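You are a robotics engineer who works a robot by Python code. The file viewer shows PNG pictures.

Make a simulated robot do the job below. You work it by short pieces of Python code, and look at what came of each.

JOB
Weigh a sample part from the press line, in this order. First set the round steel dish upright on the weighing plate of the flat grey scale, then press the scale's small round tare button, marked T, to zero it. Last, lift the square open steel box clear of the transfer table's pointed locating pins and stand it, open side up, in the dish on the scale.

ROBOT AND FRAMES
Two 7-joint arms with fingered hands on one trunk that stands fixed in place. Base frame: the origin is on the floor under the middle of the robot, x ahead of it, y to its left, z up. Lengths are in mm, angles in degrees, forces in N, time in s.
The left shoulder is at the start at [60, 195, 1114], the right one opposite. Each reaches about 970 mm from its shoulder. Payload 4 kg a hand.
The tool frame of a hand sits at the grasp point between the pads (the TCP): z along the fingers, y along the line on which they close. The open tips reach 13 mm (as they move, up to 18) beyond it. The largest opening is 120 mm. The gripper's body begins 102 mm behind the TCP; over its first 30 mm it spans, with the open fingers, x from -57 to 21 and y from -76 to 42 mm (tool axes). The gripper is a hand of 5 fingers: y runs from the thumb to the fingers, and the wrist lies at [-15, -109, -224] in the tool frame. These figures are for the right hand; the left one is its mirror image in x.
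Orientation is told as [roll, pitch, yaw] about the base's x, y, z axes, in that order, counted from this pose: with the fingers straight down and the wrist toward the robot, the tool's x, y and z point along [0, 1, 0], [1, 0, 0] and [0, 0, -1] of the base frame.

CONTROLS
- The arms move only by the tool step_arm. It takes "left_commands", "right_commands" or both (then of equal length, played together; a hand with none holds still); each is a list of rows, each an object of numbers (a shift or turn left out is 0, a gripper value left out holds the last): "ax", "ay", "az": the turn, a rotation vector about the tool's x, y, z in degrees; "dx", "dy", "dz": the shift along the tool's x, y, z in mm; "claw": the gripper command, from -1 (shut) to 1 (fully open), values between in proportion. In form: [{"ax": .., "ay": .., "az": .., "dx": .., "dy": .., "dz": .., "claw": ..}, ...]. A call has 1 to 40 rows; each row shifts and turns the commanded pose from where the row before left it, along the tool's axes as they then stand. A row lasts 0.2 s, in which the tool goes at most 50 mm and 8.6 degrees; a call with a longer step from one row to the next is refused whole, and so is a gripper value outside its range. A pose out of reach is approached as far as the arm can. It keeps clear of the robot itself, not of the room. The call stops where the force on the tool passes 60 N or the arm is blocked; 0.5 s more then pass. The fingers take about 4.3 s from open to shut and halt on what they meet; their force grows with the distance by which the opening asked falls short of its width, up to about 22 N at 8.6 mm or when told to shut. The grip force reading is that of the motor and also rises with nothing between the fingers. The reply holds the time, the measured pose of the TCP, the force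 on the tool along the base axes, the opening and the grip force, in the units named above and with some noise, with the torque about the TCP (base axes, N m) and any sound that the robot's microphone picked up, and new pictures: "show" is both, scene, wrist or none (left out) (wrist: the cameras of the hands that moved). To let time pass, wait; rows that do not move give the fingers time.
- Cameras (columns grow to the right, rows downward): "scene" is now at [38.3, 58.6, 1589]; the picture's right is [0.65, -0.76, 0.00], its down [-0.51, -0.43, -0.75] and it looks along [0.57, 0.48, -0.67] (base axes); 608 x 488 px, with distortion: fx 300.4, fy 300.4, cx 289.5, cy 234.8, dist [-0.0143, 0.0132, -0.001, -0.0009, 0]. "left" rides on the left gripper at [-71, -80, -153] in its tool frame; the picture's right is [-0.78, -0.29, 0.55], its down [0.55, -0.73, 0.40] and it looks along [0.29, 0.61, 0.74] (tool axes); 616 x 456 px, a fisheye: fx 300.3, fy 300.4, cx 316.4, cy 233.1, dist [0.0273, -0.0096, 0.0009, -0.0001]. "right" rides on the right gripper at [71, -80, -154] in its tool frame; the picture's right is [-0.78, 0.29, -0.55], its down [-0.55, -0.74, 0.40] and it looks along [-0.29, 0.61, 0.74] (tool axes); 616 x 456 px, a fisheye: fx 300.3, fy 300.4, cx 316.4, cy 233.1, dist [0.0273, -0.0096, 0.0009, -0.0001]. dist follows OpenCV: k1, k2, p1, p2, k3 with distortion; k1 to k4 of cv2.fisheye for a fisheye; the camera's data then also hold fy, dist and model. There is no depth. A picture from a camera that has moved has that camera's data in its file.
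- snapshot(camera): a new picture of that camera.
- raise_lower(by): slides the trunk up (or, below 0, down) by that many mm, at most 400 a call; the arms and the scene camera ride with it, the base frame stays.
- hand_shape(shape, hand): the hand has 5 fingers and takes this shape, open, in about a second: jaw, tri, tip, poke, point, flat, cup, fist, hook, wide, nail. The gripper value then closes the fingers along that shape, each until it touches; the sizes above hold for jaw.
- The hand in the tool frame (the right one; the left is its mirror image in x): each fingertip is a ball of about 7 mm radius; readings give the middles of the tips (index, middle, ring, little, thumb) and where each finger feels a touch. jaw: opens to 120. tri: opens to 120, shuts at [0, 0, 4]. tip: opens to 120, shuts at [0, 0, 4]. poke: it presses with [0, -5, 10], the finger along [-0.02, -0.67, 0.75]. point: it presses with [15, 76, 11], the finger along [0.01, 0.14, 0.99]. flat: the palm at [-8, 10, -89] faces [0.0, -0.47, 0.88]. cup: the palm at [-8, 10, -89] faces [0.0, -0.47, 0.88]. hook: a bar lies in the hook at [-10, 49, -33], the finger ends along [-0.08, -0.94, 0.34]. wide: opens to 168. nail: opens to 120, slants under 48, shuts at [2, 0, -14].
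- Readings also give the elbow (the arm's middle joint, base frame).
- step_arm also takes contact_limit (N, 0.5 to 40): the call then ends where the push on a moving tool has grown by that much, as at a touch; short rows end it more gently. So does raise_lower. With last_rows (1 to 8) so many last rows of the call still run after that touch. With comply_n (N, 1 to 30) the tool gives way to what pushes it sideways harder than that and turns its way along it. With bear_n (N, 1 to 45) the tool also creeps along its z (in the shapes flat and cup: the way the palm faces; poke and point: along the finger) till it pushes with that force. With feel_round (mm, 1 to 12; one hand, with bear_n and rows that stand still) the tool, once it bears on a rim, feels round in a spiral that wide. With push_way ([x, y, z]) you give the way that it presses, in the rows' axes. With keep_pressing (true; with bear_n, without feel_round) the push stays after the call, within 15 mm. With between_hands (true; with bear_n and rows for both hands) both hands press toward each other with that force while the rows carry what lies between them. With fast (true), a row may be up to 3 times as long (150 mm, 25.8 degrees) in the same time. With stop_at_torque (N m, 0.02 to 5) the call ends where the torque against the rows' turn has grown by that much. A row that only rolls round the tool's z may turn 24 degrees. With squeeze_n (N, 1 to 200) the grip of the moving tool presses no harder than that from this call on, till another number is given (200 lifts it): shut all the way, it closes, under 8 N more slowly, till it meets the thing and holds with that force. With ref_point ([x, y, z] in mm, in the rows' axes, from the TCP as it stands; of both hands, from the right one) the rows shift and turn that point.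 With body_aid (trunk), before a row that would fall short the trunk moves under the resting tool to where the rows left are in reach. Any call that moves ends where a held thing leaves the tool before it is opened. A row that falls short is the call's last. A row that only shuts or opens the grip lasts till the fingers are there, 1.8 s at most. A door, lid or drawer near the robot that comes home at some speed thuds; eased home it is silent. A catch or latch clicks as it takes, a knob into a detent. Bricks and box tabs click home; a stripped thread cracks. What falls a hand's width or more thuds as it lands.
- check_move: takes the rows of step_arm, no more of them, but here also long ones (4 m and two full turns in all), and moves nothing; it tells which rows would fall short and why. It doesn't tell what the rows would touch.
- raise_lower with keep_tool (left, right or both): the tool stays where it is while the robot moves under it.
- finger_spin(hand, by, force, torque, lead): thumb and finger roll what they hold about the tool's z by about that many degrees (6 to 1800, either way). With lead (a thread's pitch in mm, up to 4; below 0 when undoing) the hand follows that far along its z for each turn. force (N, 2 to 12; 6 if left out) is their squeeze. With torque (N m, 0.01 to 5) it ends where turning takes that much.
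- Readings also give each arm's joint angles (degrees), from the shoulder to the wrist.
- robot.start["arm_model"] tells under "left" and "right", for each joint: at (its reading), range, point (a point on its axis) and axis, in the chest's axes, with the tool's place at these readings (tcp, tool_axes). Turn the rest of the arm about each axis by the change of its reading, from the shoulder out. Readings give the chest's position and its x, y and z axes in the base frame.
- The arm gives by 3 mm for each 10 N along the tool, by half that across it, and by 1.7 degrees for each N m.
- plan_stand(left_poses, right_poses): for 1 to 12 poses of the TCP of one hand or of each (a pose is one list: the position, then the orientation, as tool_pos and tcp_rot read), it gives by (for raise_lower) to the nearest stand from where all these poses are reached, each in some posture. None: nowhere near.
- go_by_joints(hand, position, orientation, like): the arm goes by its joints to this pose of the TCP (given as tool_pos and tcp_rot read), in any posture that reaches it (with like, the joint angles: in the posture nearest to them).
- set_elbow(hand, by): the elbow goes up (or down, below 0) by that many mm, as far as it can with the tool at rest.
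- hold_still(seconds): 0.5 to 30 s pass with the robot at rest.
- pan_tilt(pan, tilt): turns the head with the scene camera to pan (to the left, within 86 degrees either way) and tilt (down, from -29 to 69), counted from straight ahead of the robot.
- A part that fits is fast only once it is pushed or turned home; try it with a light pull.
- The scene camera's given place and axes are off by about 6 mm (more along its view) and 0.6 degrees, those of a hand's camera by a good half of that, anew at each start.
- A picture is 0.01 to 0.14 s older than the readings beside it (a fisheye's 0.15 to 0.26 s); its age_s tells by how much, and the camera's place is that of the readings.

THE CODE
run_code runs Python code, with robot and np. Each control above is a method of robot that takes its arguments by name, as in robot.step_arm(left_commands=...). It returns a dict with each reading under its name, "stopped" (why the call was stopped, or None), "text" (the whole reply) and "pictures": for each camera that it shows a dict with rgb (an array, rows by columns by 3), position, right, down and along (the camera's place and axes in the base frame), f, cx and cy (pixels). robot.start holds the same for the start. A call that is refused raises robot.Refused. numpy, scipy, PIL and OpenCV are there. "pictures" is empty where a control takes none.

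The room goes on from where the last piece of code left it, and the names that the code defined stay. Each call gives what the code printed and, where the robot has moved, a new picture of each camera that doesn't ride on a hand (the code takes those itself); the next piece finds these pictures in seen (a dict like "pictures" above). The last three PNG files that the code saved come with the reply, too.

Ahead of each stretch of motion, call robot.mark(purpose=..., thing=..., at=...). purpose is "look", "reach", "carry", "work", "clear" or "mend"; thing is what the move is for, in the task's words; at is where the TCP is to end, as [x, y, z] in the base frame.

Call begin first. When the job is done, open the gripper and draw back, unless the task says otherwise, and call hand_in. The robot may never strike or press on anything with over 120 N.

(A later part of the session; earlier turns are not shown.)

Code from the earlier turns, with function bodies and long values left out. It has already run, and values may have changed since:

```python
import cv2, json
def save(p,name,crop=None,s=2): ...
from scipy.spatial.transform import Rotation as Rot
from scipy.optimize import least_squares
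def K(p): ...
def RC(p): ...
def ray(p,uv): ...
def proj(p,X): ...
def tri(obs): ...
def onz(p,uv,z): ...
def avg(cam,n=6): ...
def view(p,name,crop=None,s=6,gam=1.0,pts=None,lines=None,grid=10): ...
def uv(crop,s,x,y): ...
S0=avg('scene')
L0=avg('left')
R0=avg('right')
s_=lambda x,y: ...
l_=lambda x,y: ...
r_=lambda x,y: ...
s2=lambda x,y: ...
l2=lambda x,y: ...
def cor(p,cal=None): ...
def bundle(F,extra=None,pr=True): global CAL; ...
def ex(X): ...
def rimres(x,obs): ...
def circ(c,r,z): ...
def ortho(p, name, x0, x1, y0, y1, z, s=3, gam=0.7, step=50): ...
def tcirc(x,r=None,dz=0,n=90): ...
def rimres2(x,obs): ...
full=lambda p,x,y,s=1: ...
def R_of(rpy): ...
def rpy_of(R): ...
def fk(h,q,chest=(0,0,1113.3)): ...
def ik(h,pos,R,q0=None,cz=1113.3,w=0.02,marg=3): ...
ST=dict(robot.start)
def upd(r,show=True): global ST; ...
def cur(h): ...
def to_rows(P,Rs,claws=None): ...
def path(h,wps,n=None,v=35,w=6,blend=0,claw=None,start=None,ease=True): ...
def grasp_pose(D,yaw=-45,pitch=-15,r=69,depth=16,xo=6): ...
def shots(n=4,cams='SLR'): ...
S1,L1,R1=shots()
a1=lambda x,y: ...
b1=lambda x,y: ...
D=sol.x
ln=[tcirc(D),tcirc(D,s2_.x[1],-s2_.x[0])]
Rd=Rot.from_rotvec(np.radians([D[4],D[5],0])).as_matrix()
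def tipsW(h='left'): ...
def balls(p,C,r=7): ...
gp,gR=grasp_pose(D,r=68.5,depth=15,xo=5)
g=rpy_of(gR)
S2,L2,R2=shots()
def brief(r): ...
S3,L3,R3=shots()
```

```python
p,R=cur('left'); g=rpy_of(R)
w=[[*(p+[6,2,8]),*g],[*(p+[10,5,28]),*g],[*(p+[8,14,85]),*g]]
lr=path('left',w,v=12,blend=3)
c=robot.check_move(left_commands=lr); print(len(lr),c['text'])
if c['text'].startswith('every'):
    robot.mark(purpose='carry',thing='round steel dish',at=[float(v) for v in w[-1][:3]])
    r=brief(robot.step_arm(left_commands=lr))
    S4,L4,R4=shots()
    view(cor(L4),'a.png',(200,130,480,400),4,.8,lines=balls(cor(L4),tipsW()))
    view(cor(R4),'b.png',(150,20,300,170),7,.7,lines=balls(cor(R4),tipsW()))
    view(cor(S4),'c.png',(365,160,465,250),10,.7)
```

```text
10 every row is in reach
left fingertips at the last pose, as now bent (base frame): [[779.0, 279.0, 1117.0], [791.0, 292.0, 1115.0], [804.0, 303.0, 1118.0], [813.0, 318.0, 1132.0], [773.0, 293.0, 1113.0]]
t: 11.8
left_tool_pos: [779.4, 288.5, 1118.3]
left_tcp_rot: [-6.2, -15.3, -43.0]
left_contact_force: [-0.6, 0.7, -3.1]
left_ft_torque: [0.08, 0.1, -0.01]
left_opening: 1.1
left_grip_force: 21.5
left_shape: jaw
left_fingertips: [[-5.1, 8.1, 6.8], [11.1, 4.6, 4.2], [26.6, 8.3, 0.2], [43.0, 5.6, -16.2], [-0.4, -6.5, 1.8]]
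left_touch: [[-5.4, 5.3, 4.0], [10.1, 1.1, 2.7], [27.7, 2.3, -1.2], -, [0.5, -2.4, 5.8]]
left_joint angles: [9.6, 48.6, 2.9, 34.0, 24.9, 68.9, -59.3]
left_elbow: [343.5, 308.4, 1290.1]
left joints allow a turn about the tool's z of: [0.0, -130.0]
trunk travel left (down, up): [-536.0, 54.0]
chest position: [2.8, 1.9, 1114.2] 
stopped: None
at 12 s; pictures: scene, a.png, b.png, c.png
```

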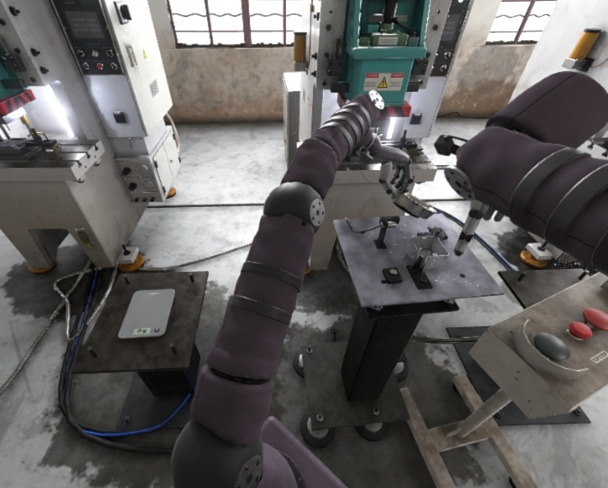

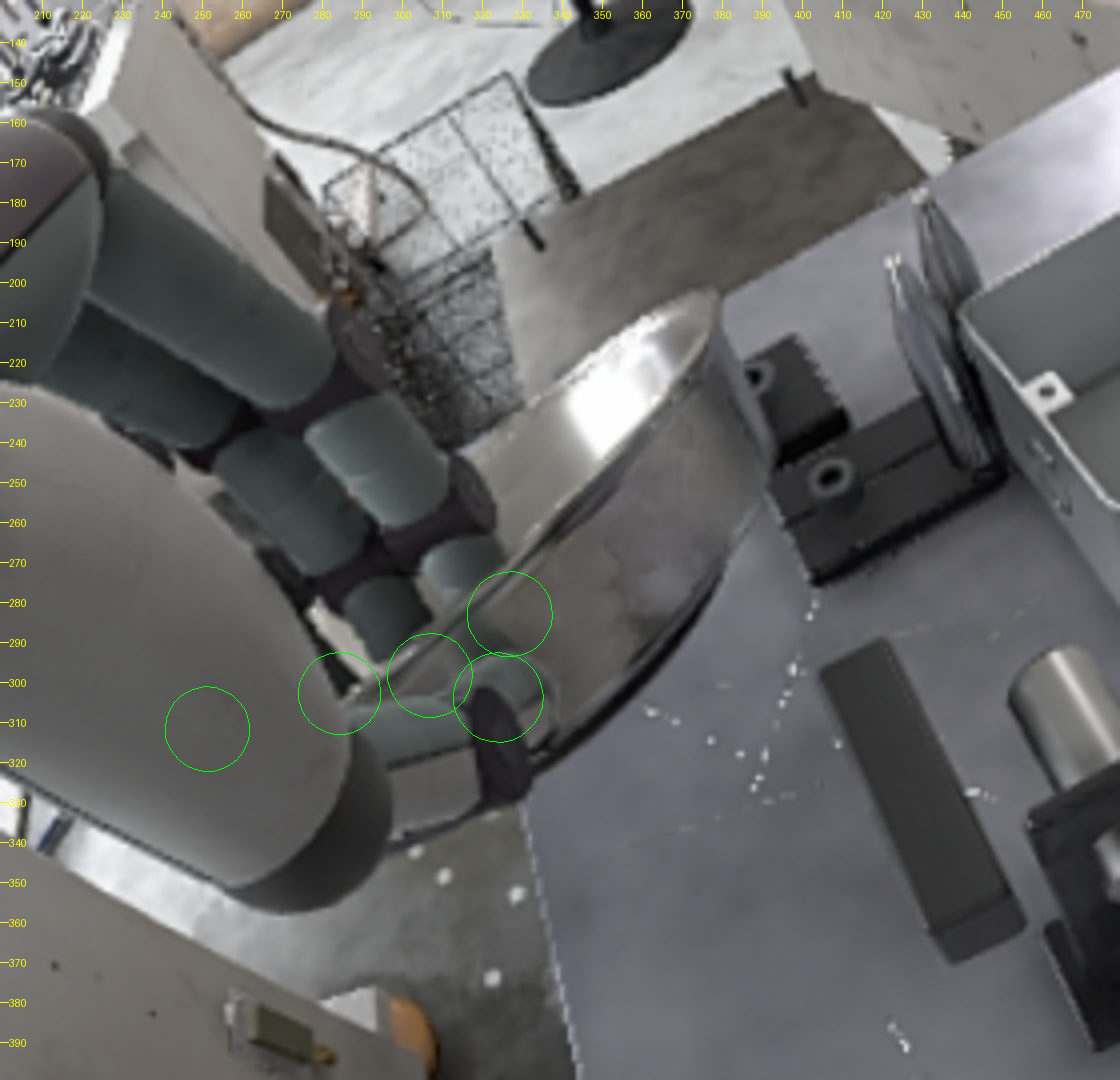

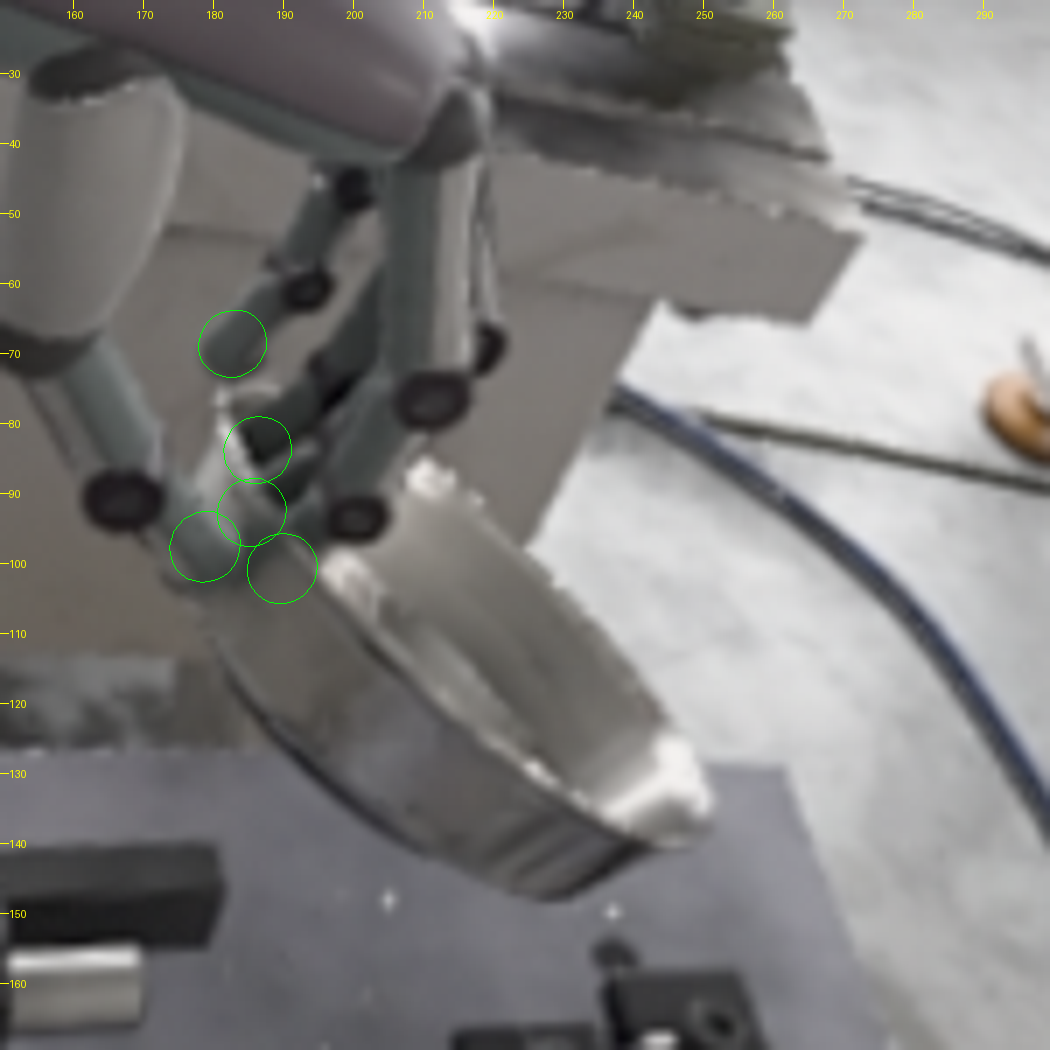

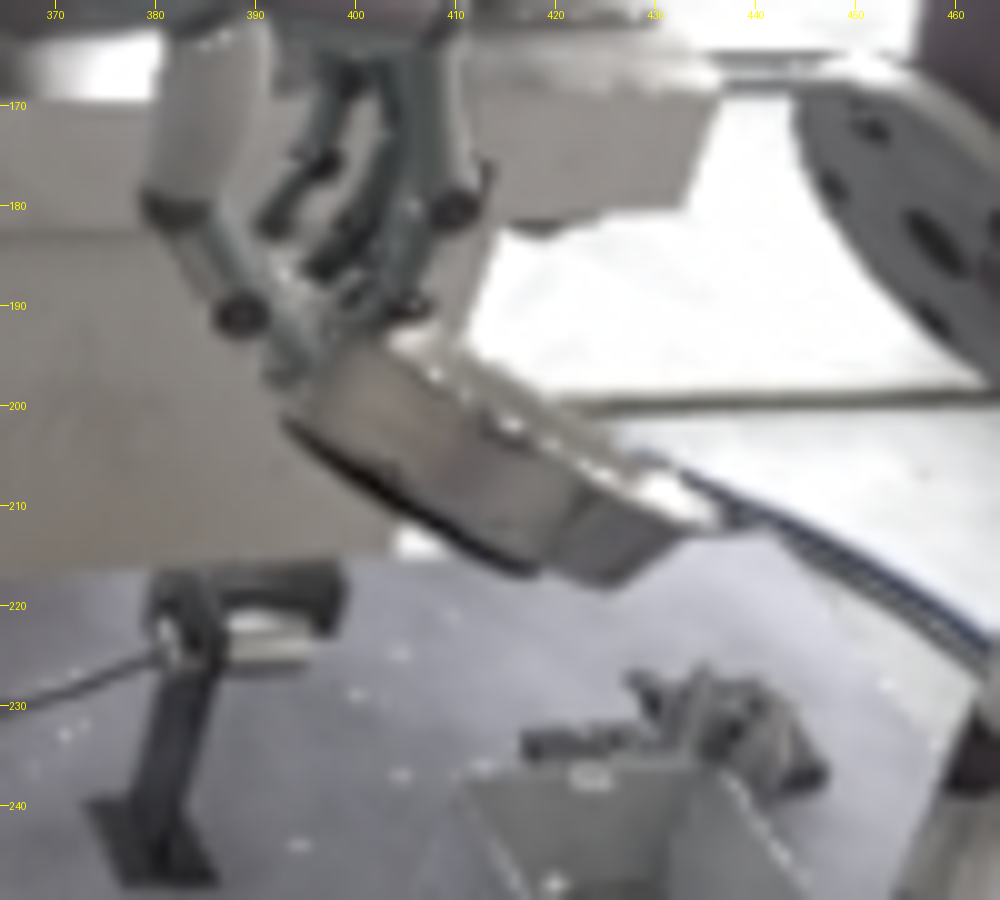

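```python
l4=lambda x,y:(L4,uv((200,130),4,x,y)); r4=lambda x,y:(R4,uv((150,20),7,x,y)); s4=lambda x,y:(S4,uv((365,160),10,x,y))
rim4=[l4(*a) for a in [(470,446),(520,408),(600,343),(660,302),(700,287),(722,300),(712,340),(650,420),(570,505),(480,590),(400,665)]]+\
[r4(*a) for a in [(216,395),(222,435),(250,383),(290,535),(380,645),(470,725),(570,797),(660,840),(700,838),(714,805),(690,750),(620,660),(540,570),(470,495)]]+\
[s4(*a) for a in [(262,252),(470,350),(560,400),(690,485),(735,525),(700,532),(600,490),(500,428),(420,372)]]
sol=least_squares(rimres2,[835,245,1100,74.4,10,20],args=(rim4,),loss='soft_l1');print(sol.x.round(1),sol.fun.round(1)); D4=sol.x
p,R=cur('left'); n4=Rot.from_rotvec(np.radians([D4[4],D4[5],0])).apply([0,0,1])
ct=R.T@(D4[:3]-p); nt=R.T@n4; print('in tool',ct,nt,'tilt',np.degrees(np.arccos(n4[2])))
print('tips depth',(tipsW()-D4[:3])@n4, 'lowest',tcirc(D4,64,-32)[:,2].min())
ln=[tcirc(D4),tcirc(D4,65,-31)]
view(cor(L4),'a.png',(200,130,480,400),4,.8,lines=ln)
view(cor(R4),'b.png',(150,40,300,200),6,.7,lines=ln)
view(cor(S4),'c.png',(365,160,465,250),10,.7,lines=ln)
```

```text
[ 831.7  252.  1092.5   73.8   10.9   28.3] [ 1.1  0.   0.3  0.5 -0.3 -0.4  1.3  0.5 -0.2 -0.7  0.3  0.4 -0.2 -0.5
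 -1.3 -0.3 -0.2 -0.1  0.1 -0.4 -0.1 -0.4 -1.3 -0.9  0.4  0.7 -0.4 -0.
  0.4  1.3  0.8  1.1  0.5 -0.1]
in tool [13.3787834  54.06689247 40.28031437] [ 0.11028486  0.67963012 -0.72521731] tilt 30.314279807890745
tips depth [ -8.99791125  -7.70443697  -0.57952097  11.28771326 -14.77608566] lowest 1032.6236019210214
at 12 s; pictures: a.png, b.png, c.png
```

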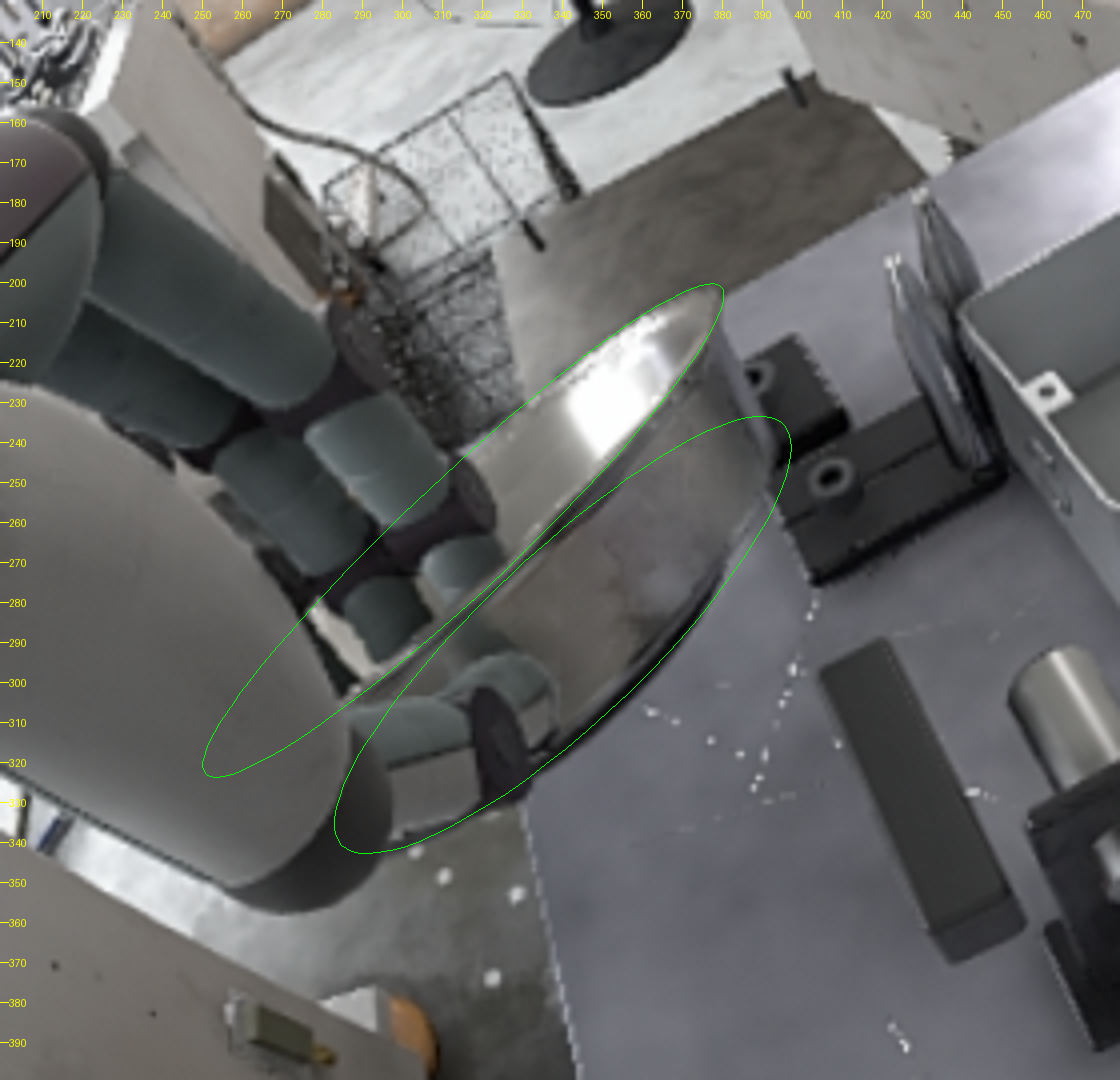

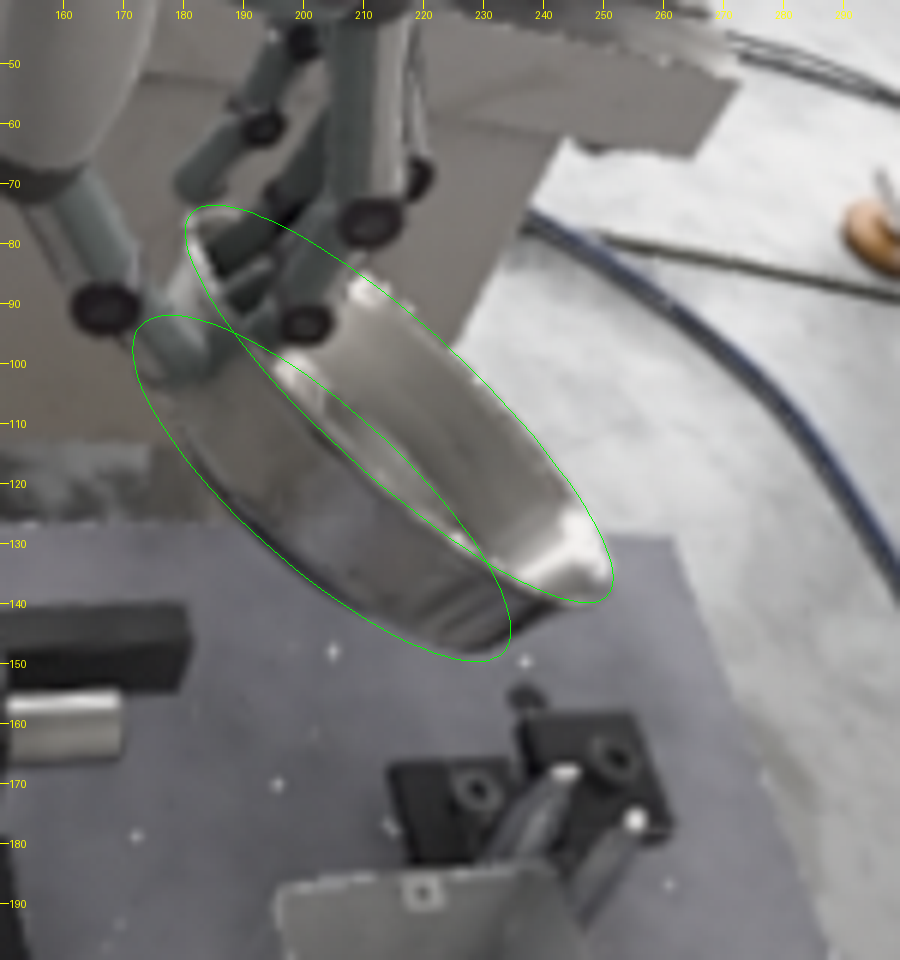

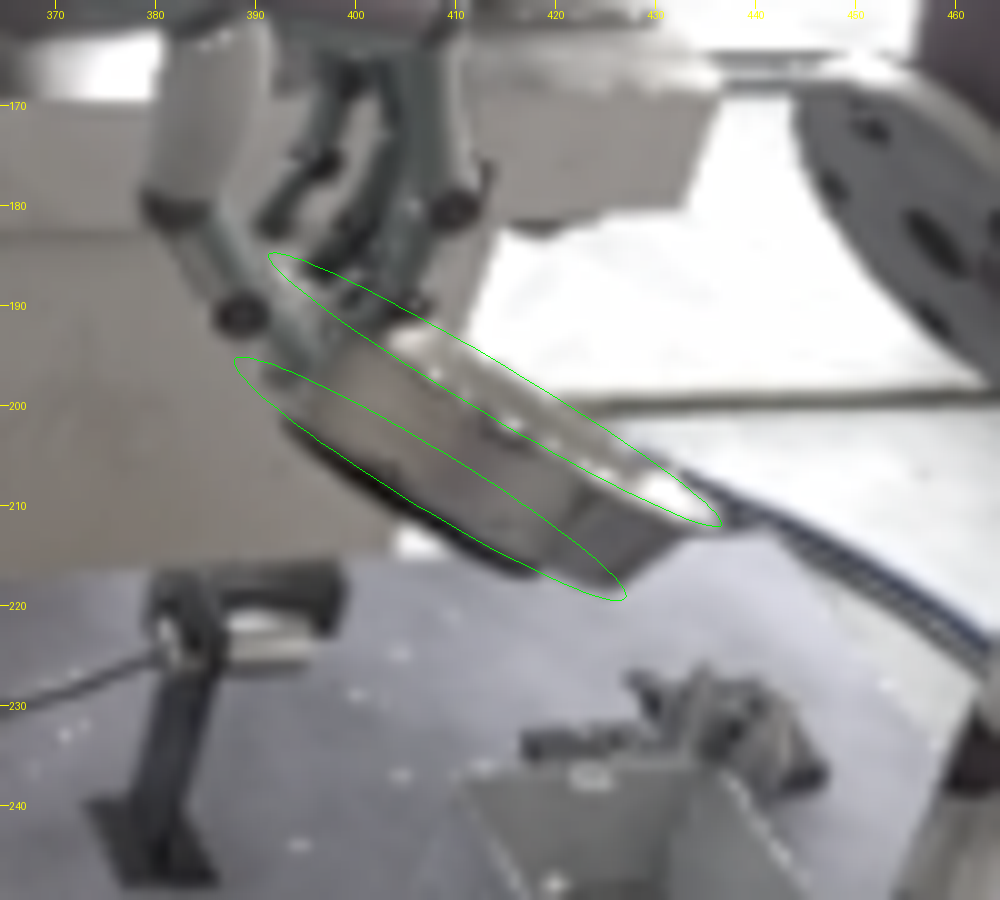

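```python
r=brief(robot.hold_still(seconds=2))
S5,L5,R5=shots()
def flow(pa,pb,pts):
    A=cv2.cvtColor(pa['rgb'].astype(np.uint8),cv2.COLOR_RGB2GRAY);B=cv2.cvtColor(pb['rgb'].astype(np.uint8),cv2.COLOR_RGB2GRAY)
    P=np.array(pts,np.float32).reshape(-1,1,2); Q,st,e=cv2.calcOpticalFlowPyrLK(A,B,P,None,winSize=(15,15),maxLevel=1); return (Q-P).reshape(-1,2).round(2).tolist()
print(flow(L4,L5,[(377,203),(352,232),(345,315),(340,258),(320,253)]))
print(flow(R4,R5,[(249,135),(228,147),(211,88),(211,76)]))
view(cor(L5),'a.png',(200,130,480,400),4,.8,lines=ln)
```

```text
t: 13.8
left_tool_pos: [779.5, 288.8, 1118.6]
left_tcp_rot: [-6.2, -15.3, -43.0]
left_contact_force: [-0.5, 0.2, -3.4]
left_mean force: [0.15, 0.09, -3.06]
left_ft_torque: [0.11, 0.1, 0.06]
left_opening: 0.6
left_grip_force: 22.0
left_shape: jaw
left_fingertips: [[-6.0, 7.5, 6.2], [11.1, 4.6, 4.2], [26.6, 8.3, 0.2], [43.2, 2.2, -15.5], [-2.0, -7.2, 3.2]]
left_touch: [[-6.6, 4.9, 3.8], [11.7, 1.0, 2.6], [27.7, 2.8, -1.7], -, [1.2, -2.9, 6.0]]
left_joint angles: [9.6, 48.6, 2.9, 33.9, 24.9, 69.0, -59.3]
left_elbow: [343.5, 308.4, 1290.1]
trunk travel left (down, up): [-536.0, 54.0]
chest position: [2.8, 2.0, 1114.3] 
stopped: None
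[[1.340000033378601, 0.03999999910593033], [0.28999999165534973, 0.3499999940395355], [-0.550000011920929, 0.9100000262260437], [-0.25999999046325684, 1.649999976158142], [0.07000000029802322, 0.10000000149011612]]
[[0.03999999910593033, -0.25999999046325684], [0.15000000596046448, -0.9599999785423279], [0.019999999552965164, -0.8999999761581421], [0.3100000023841858, -1.5199999809265137]]
at 14 s; pictures: scene, a.png
```

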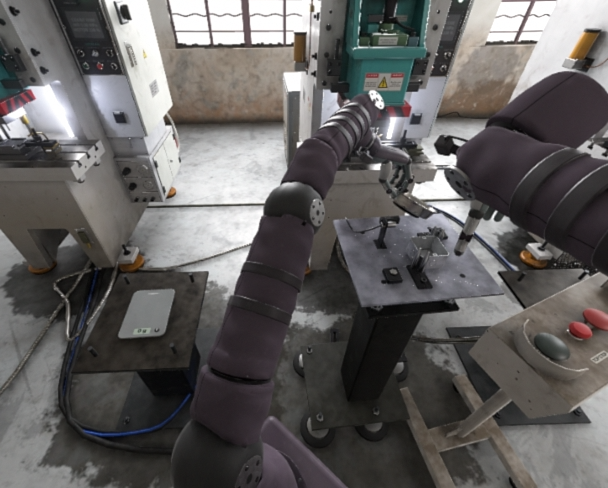

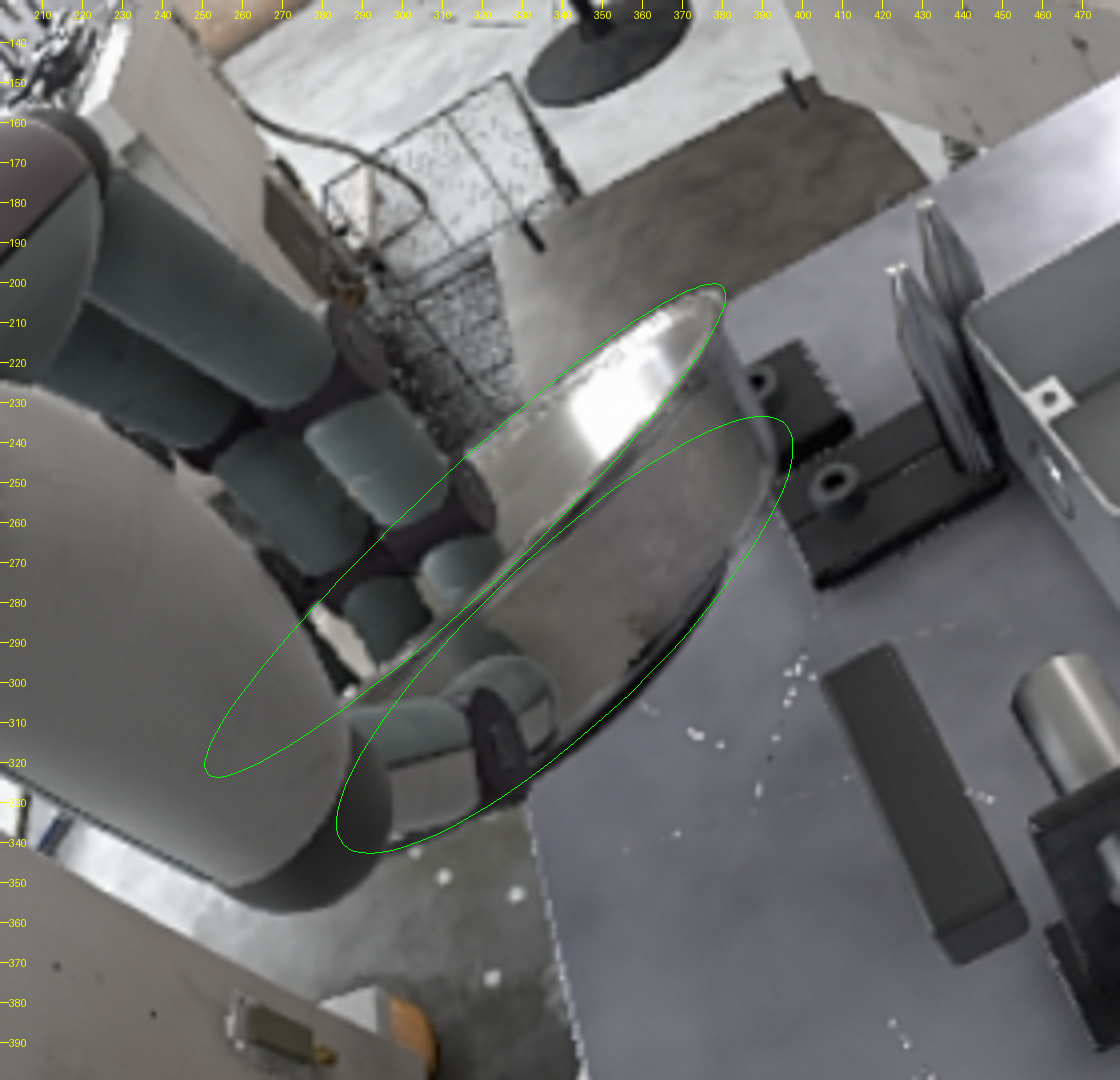

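```python
from scipy.ndimage import map_coordinates
L5b,=shots(6,'L')
def prof(p,c,n,w=4):
    n=np.array(n,float);n/=np.linalg.norm(n);t=np.array([-n[1],n[0]]); G=p['rgb'].mean(2)
    return np.array([np.mean([map_coordinates(G,[[c[1]+s*n[1]+k*t[1]],[c[0]+s*n[0]+k*t[0]]],order=1)[0] for k in range(-w,w+1)]) for s in range(-6,7)]).round(0)
for c,n in [((342,316),(.6,.8)),((318,279),(.68,.73)),((302,294),(.65,.76)),((345,219),(.63,.78)),((378,203),(.6,-.8))]:
    print(c); [print('  ',prof(q,c,n,2)) for q in (L4,L5,L5b)]
view(L4,'a.png',(270,250,370,340),10,.7); view(L5b,'b.png',(270,250,370,340),10,.7)
sc=np.array([onz(cor(S0),s2(*a)[1],569) for a in [(519,241),(849,226),(760,605),(374,632),(698,557)]]); print(sc, sc[:4].mean(0))
```

```text
(342, 316)
   [48. 38. 41. 41. 25. 13. 12. 28. 66. 86. 88. 88. 88.]
   [54. 49. 51. 55. 40. 19. 12. 18. 50. 85. 91. 90. 90.]
   [53. 48. 50. 54. 39. 19. 12. 17. 49. 84. 90. 88. 88.]
(318, 279)
   [59. 61. 62. 59. 61. 77. 78. 57. 44. 55. 64. 62. 60.]
   [59. 60. 62. 58. 55. 67. 82. 70. 44. 54. 67. 63. 60.]
   [58. 59. 61. 57. 54. 66. 80. 69. 44. 54. 66. 62. 59.]
(302, 294)
   [ 35.  33.  35.  57.  95. 116.  78.  50.  56.  65.  69.  66.  61.]
   [ 33.  30.  36.  59.  96. 120.  80.  46.  51.  62.  67.  65.  65.]
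   [ 32.  30.  35.  58.  94. 118.  79.  45.  50.  61.  66.  64.  63.]
(345, 219)
   [124. 123. 122. 119. 113. 107. 130. 199. 229. 209. 220. 244. 254.]
   [125. 124. 123. 120. 117. 112. 106. 116. 170. 210. 200. 219. 245.]
   [123. 122. 121. 118. 115. 110. 105. 114. 167. 207. 197. 215. 241.]
(378, 203)
   [109. 106. 104. 102.  95.  89.  83.  70.  60.  60.  61.  62.  62.]
   [114. 109. 104.  98.  99. 115. 114.  83.  62.  60.  62.  63.  63.]
   [113. 107. 103.  97.  98. 113. 113.  82.  61.  59.  61.  61.  62.]
[[ 231.46999015 1072.13254031  569.        ]
 [ 350.90465279  949.16602125  569.        ]
 [ 195.71326433  789.38102715  569.        ]
 [  73.1296786   911.0351435   569.        ]
 [ 190.67638148  833.36447243  569.        ]] [212.80439647 930.42868305 569.        ]
at 14 s; pictures: a.png, b.png
```

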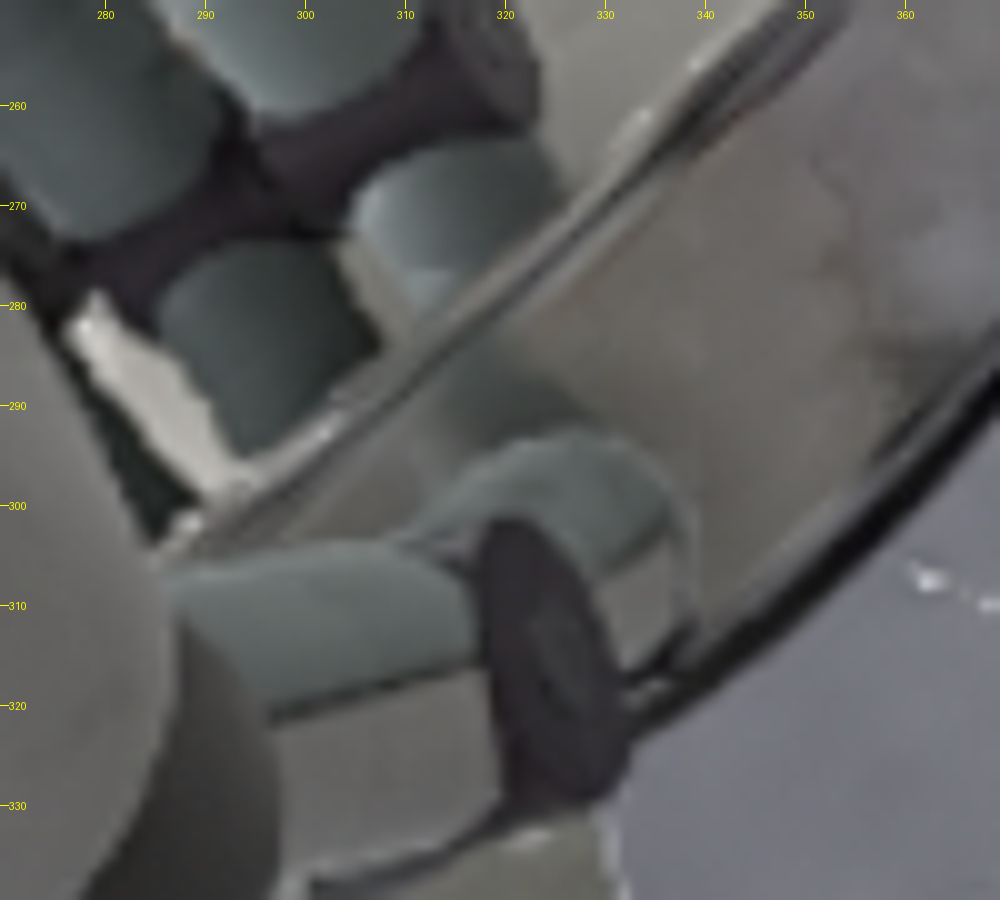

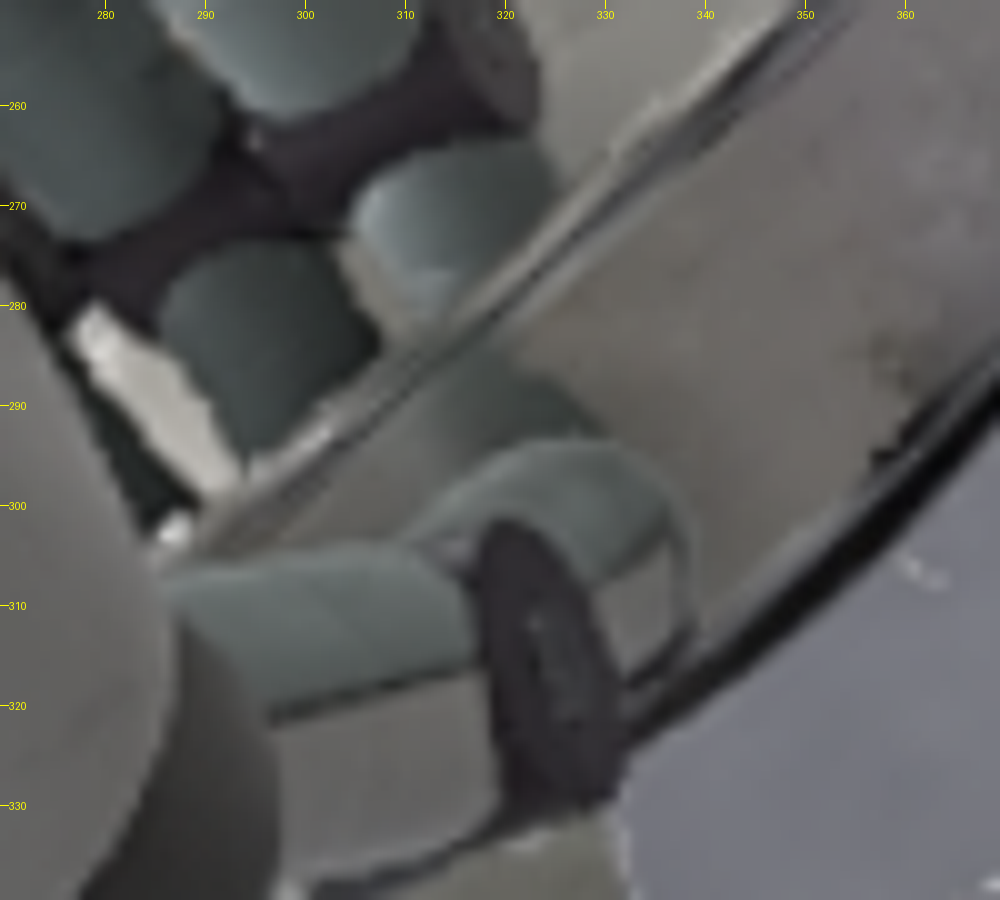

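```python
print('bed',onz(cor(S0),[298,167],1022),onz(cor(S0),[438,166],1022))
w=[[780,400,1135,-2,-9,-18],[660,610,1100,2,-7,25],[440,790,1000,2,-7,55],[211,876,920,2,-7,77]]
lr=path('left',w,v=30,w=5,blend=40); PL=path.last
rr=path('right',[[390,-250,1290,0,0,10]],n=18); rr+=[{'dx':0}]*(len(lr)-len(rr))
print(len(lr),robot.check_move(left_commands=lr,right_commands=rr)['text'])
q=ST['left_joint angles']
for p_,R_ in zip(*PL):
    q,e,a=ik('left',p_,R_,q); print(p_.round(0),(p_+R_@ct).round(0),round(np.degrees(np.arccos((R_@nt)[2]))),q.round(0),round(e,1))
```

```text
bed [ 854.06059788  702.62178174 1022.        ] [1220.32983088  297.71606414 1022.        ]
35 every row is in reach
left fingertips at the last pose, as now bent (base frame): [[222.0, 886.0, 913.0], [205.0, 887.0, 916.0], [190.0, 893.0, 920.0], [173.0, 890.0, 936.0], [214.0, 873.0, 915.0]]
right fingertips at the last pose, as now bent (base frame): [[454.0, -234.0, 1284.0], [457.0, -250.0, 1284.0], [461.0, -267.0, 1289.0], [464.0, -282.0, 1307.0], [323.0, -263.0, 1286.0]]
[ 779.  289. 1119.] [ 832.  252. 1093.] 30 [ 10.  50.   3.  31.  24.  70. -59.] 0.0
[ 780.  296. 1120.] [ 833.  261. 1093.] 31 [ 10.  50.   3.  32.  24.  69. -58.] 0.0
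[ 780.  309. 1122.] [ 834.  278. 1095.] 31 [ 10.  48.   1.  34.  24.  67. -56.] 0.0
[ 780.  330. 1125.] [ 837.  304. 1096.] 32 [  9.  47.  -1.  35.  23.  64. -53.] 0.0
[ 780.  350. 1128.] [ 838.  330. 1098.] 33 [  9.  45.  -4.  37.  22.  62. -50.] 0.0
[ 779.  371. 1130.] [ 838.  356. 1100.] 34 [  8.  44.  -6.  38.  20.  59. -47.] 0.0
[ 775.  392. 1131.] [ 836.  383. 1100.] 35 [  8.  43.  -9.  40.  19.  57. -44.] 0.0
[ 768.  415. 1131.] [ 829.  411. 1099.] 35 [  7.  41. -12.  44.  18.  54. -41.] 0.0
[ 757.  438. 1128.] [ 818.  439. 1096.] 35 [  6.  39. -15.  48.  18.  50. -38.] 0.0
[ 745.  461. 1125.] [ 805.  468. 1092.] 36 [  6.  37. -18.  52.  17.  47. -36.] 0.0
[ 731.  485. 1121.] [ 791.  498. 1088.] 36 [  5.  35. -21.  56.  16.  43. -33.] 0.0
[ 718.  509. 1117.] [ 775.  527. 1084.] 36 [  4.  34. -24.  59.  16.  41. -30.] 0.0
[ 704.  533. 1113.] [ 760.  556. 1080.] 36 [  3.  33. -28.  61.  15.  38. -26.] 0.0
[ 690.  556. 1109.] [ 744.  584. 1076.] 36 [  2.  33. -31.  63.  14.  36. -23.] 0.0
[ 676.  580. 1104.] [ 727.  612. 1071.] 36 [  1.  32. -35.  65.  13.  34. -19.] 0.0
[ 660.  602. 1098.] [ 708.  638. 1066.] 36 [  1.  32. -38.  67.  13.  32. -17.] 0.0
[ 642.  622. 1091.] [ 687.  662. 1058.] 36 [  1.  32. -40.  69.  13.  30. -15.] 0.0
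[ 621.  641. 1082.] [ 665.  683. 1049.] 36 [  1.  31. -42.  71.  13.  28. -14.] 0.0
[ 600.  659. 1073.] [ 641.  703. 1040.] 36 [  2.  31. -44.  74.  13.  26. -13.] 0.0
[ 578.  677. 1063.] [ 617.  723. 1030.] 36 [  3.  30. -45.  76.  14.  25. -13.] 0.0
[ 557.  695. 1053.] [ 593.  743. 1020.] 36 [  4.  30. -46.  77.  15.  23. -13.] 0.0
[ 535.  712. 1043.] [ 568.  763. 1010.] 36 [  6.  30. -47.  79.  15.  22. -13.] 0.0
[ 513.  730. 1033.] [ 544.  782. 1000.] 36 [  8.  30. -47.  79.  16.  20. -13.] 0.0
[ 491.  748. 1023.] [519. 801. 990.] 36 [ 11.  30. -47.  80.  17.  19. -12.] 0.0
[ 469.  765. 1014.] [494. 820. 981.] 36 [ 13.  30. -47.  80.  18.  18. -12.] 0.0
[ 446.  781. 1004.] [469. 837. 971.] 36 [ 16.  30. -47.  80.  19.  17. -12.] 0.0
[422. 794. 994.] [442. 851. 961.] 36 [ 18.  30. -46.  81.  20.  16. -13.] 0.0
[396. 806. 985.] [414. 864. 952.] 36 [ 21.  30. -46.  82.  21.  15. -13.] 0.0
[370. 816. 976.] [385. 875. 943.] 36 [ 24.  30. -45.  83.  22.  13. -14.] 0.0
[344. 826. 966.] [356. 885. 933.] 36 [ 27.  29. -44.  84.  23.  12. -15.] 0.0
[317. 836. 957.] [326. 896. 924.] 36 [ 30.  29. -43.  84.  24.  11. -15.] 0.0
[291. 846. 948.] [297. 906. 915.] 36 [ 34.  29. -41.  84.  25.  10. -16.] 0.0
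[264. 856. 939.] [268. 916. 906.] 36 [ 38.  30. -39.  84.  27.  10. -17.] 0.0
[238. 866. 929.] [239. 926. 896.] 36 [ 42.  30. -37.  83.  28.   9. -17.] 0.0
[220. 873. 923.] [219. 933. 890.] 36 [ 45.  31. -36.  83.  28.   9. -18.] 0.0
[211. 876. 920.] [210. 936. 887.] 36 [ 46.  31. -36.  82.  29.   9. -18.] 0.0
at 14 s; pictures: scene
```

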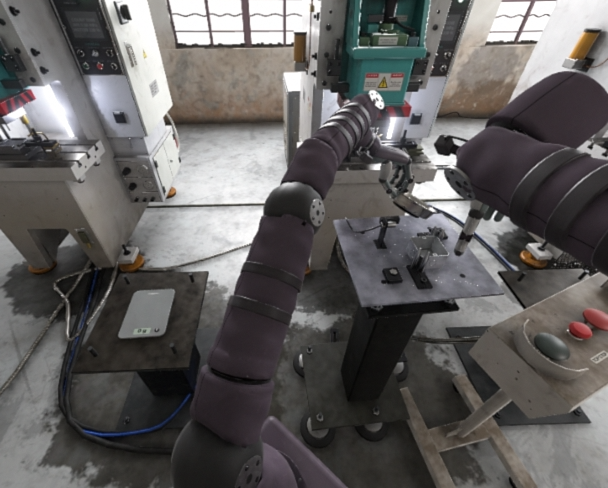

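```python
print('teal',tri([full(S0,383.5,84),full(L0,393,140,2)]))
for u in [(100,141),(103,150),(93,166),(0,168),(0,145)]: print(u,onz(cor(S5),u,1022).round(0))
print('foot',onz(cor(S5),(130,265),10).round(0))
view(cor(S5),'a.png',(0,0,300,420),3,.7,pts=[[211,876,920],[211,1010,880],[211,1010,600]],grid=50)
```

```text
teal (array([1348. ,  646.6, 1231.2]), [[0.0, 0.3], [-0.3, -0.1]])
(100, 141) [ 466. 1495. 1022.]
(103, 150) [ 435. 1399. 1022.]
(93, 166) [ 348. 1293. 1022.]
(0, 168) [ 116. 1532. 1022.]
(0, 145) [ 174. 1762. 1022.]
foot [ 428. 1855.   10.]
at 14 s; pictures: a.png
```

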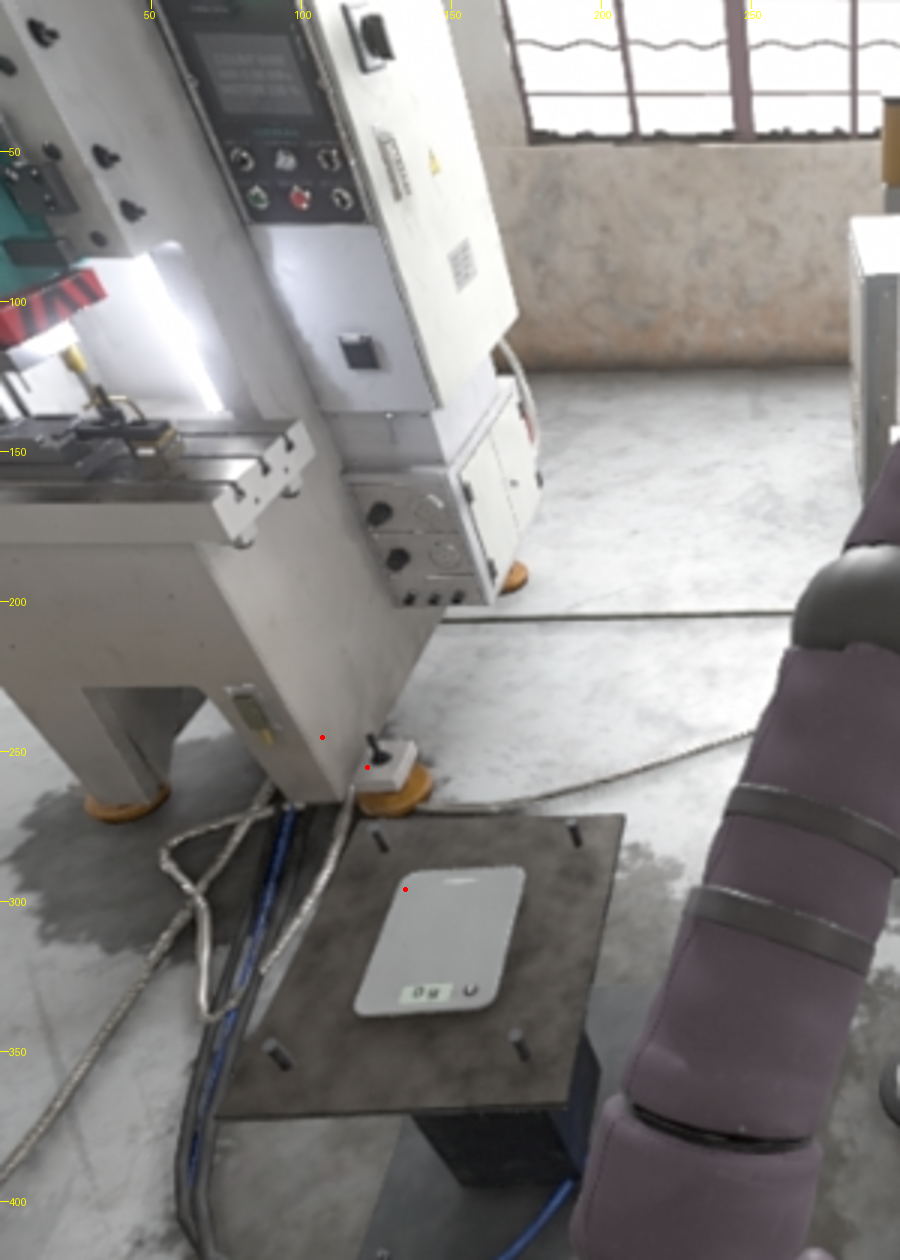

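```python
w=[[780,400,1135,-2,-9,-18],[645,600,1100,2,-7,25],[430,785,1010,2,-7,55],[211,876,930,2,-7,77]]
lr=path('left',w,v=30,w=5,blend=40)
rr=path('right',[[390,-250,1290,0,0,10]],n=18); rr+=[{'dx':0}]*(len(lr)-len(rr))
robot.mark(purpose='carry',thing='round steel dish',at=[211,876,930])
r=upd(robot.step_arm(left_commands=lr,right_commands=rr))
S6,L6,R6=shots()
view(cor(L6),'a.png',None,2,.7,pts=sc,grid=50)
view(cor(R6),'b.png',None,2,.7,pts=[[390,-250,1000],[460,-250,1000],[390,-250,0]],grid=50)
view(cor(L6),'c.png',(200,130,480,400),4,.8)
```

```text
t: 22.4
left_tool_pos: [214.6, 879.2, 929.5]
left_tcp_rot: [1.9, -7.1, 76.7]
left_contact_force: [0.0, -0.2, -3.1]
left_ft_torque: [-0.09, 0.02, 0.01]
left_opening: 0.1
left_grip_force: 21.7
left_shape: jaw
left_fingertips: [[-5.5, 5.2, 5.1], [11.0, 6.5, 5.0], [26.9, 7.3, -2.0], [42.1, 2.0, -16.1], [-1.2, -8.8, 3.0]]
left_touch: [[-6.2, 2.1, 2.0], [10.5, 0.2, 2.2], [26.5, 3.4, 1.8], -, [-0.4, -3.3, 5.6]]
left_joint angles: [46.1, 29.8, -35.1, 82.7, 24.8, 9.0, -14.7]
left_elbow: [183.5, 442.9, 1332.1]
right_tool_pos: [389.3, -250.5, 1288.7]
right_tcp_rot: [0.0, -0.2, 10.0]
right_contact_force: [0.0, 0.2, 0.2]
right_ft_torque: [0.0, -0.01, 0.02]
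right_opening: 119.7
right_grip_force: 0.0
right_shape: jaw
right_fingertips: [[5.8, 65.8, 4.1], [-10.9, 66.9, 4.8], [-28.3, 67.9, -0.2], [-43.2, 68.7, -18.3], [-0.5, -66.9, 1.5]]
right_joint angles: [-28.2, -28.0, -0.5, 116.7, -28.8, 64.5, 17.5]
right_elbow: [-52.6, -365.7, 1400.9]
left joints allow a turn about the tool's z of: [90.0, -110.0]
right joints allow a turn about the tool's z of: [110.0, -110.0]
trunk travel left (down, up): [-536.0, 54.0]
chest position: [0.1, 1.9, 1113.6]
chest axes: [[1.0, 0.0, -0.0005], [0.0, 1.0, -0.0013], [0.0005, 0.0013, 1.0]]
head pan, tilt: [40.4, 41.8]
at 22 s; pictures: scene, a.png, b.png, c.png
```

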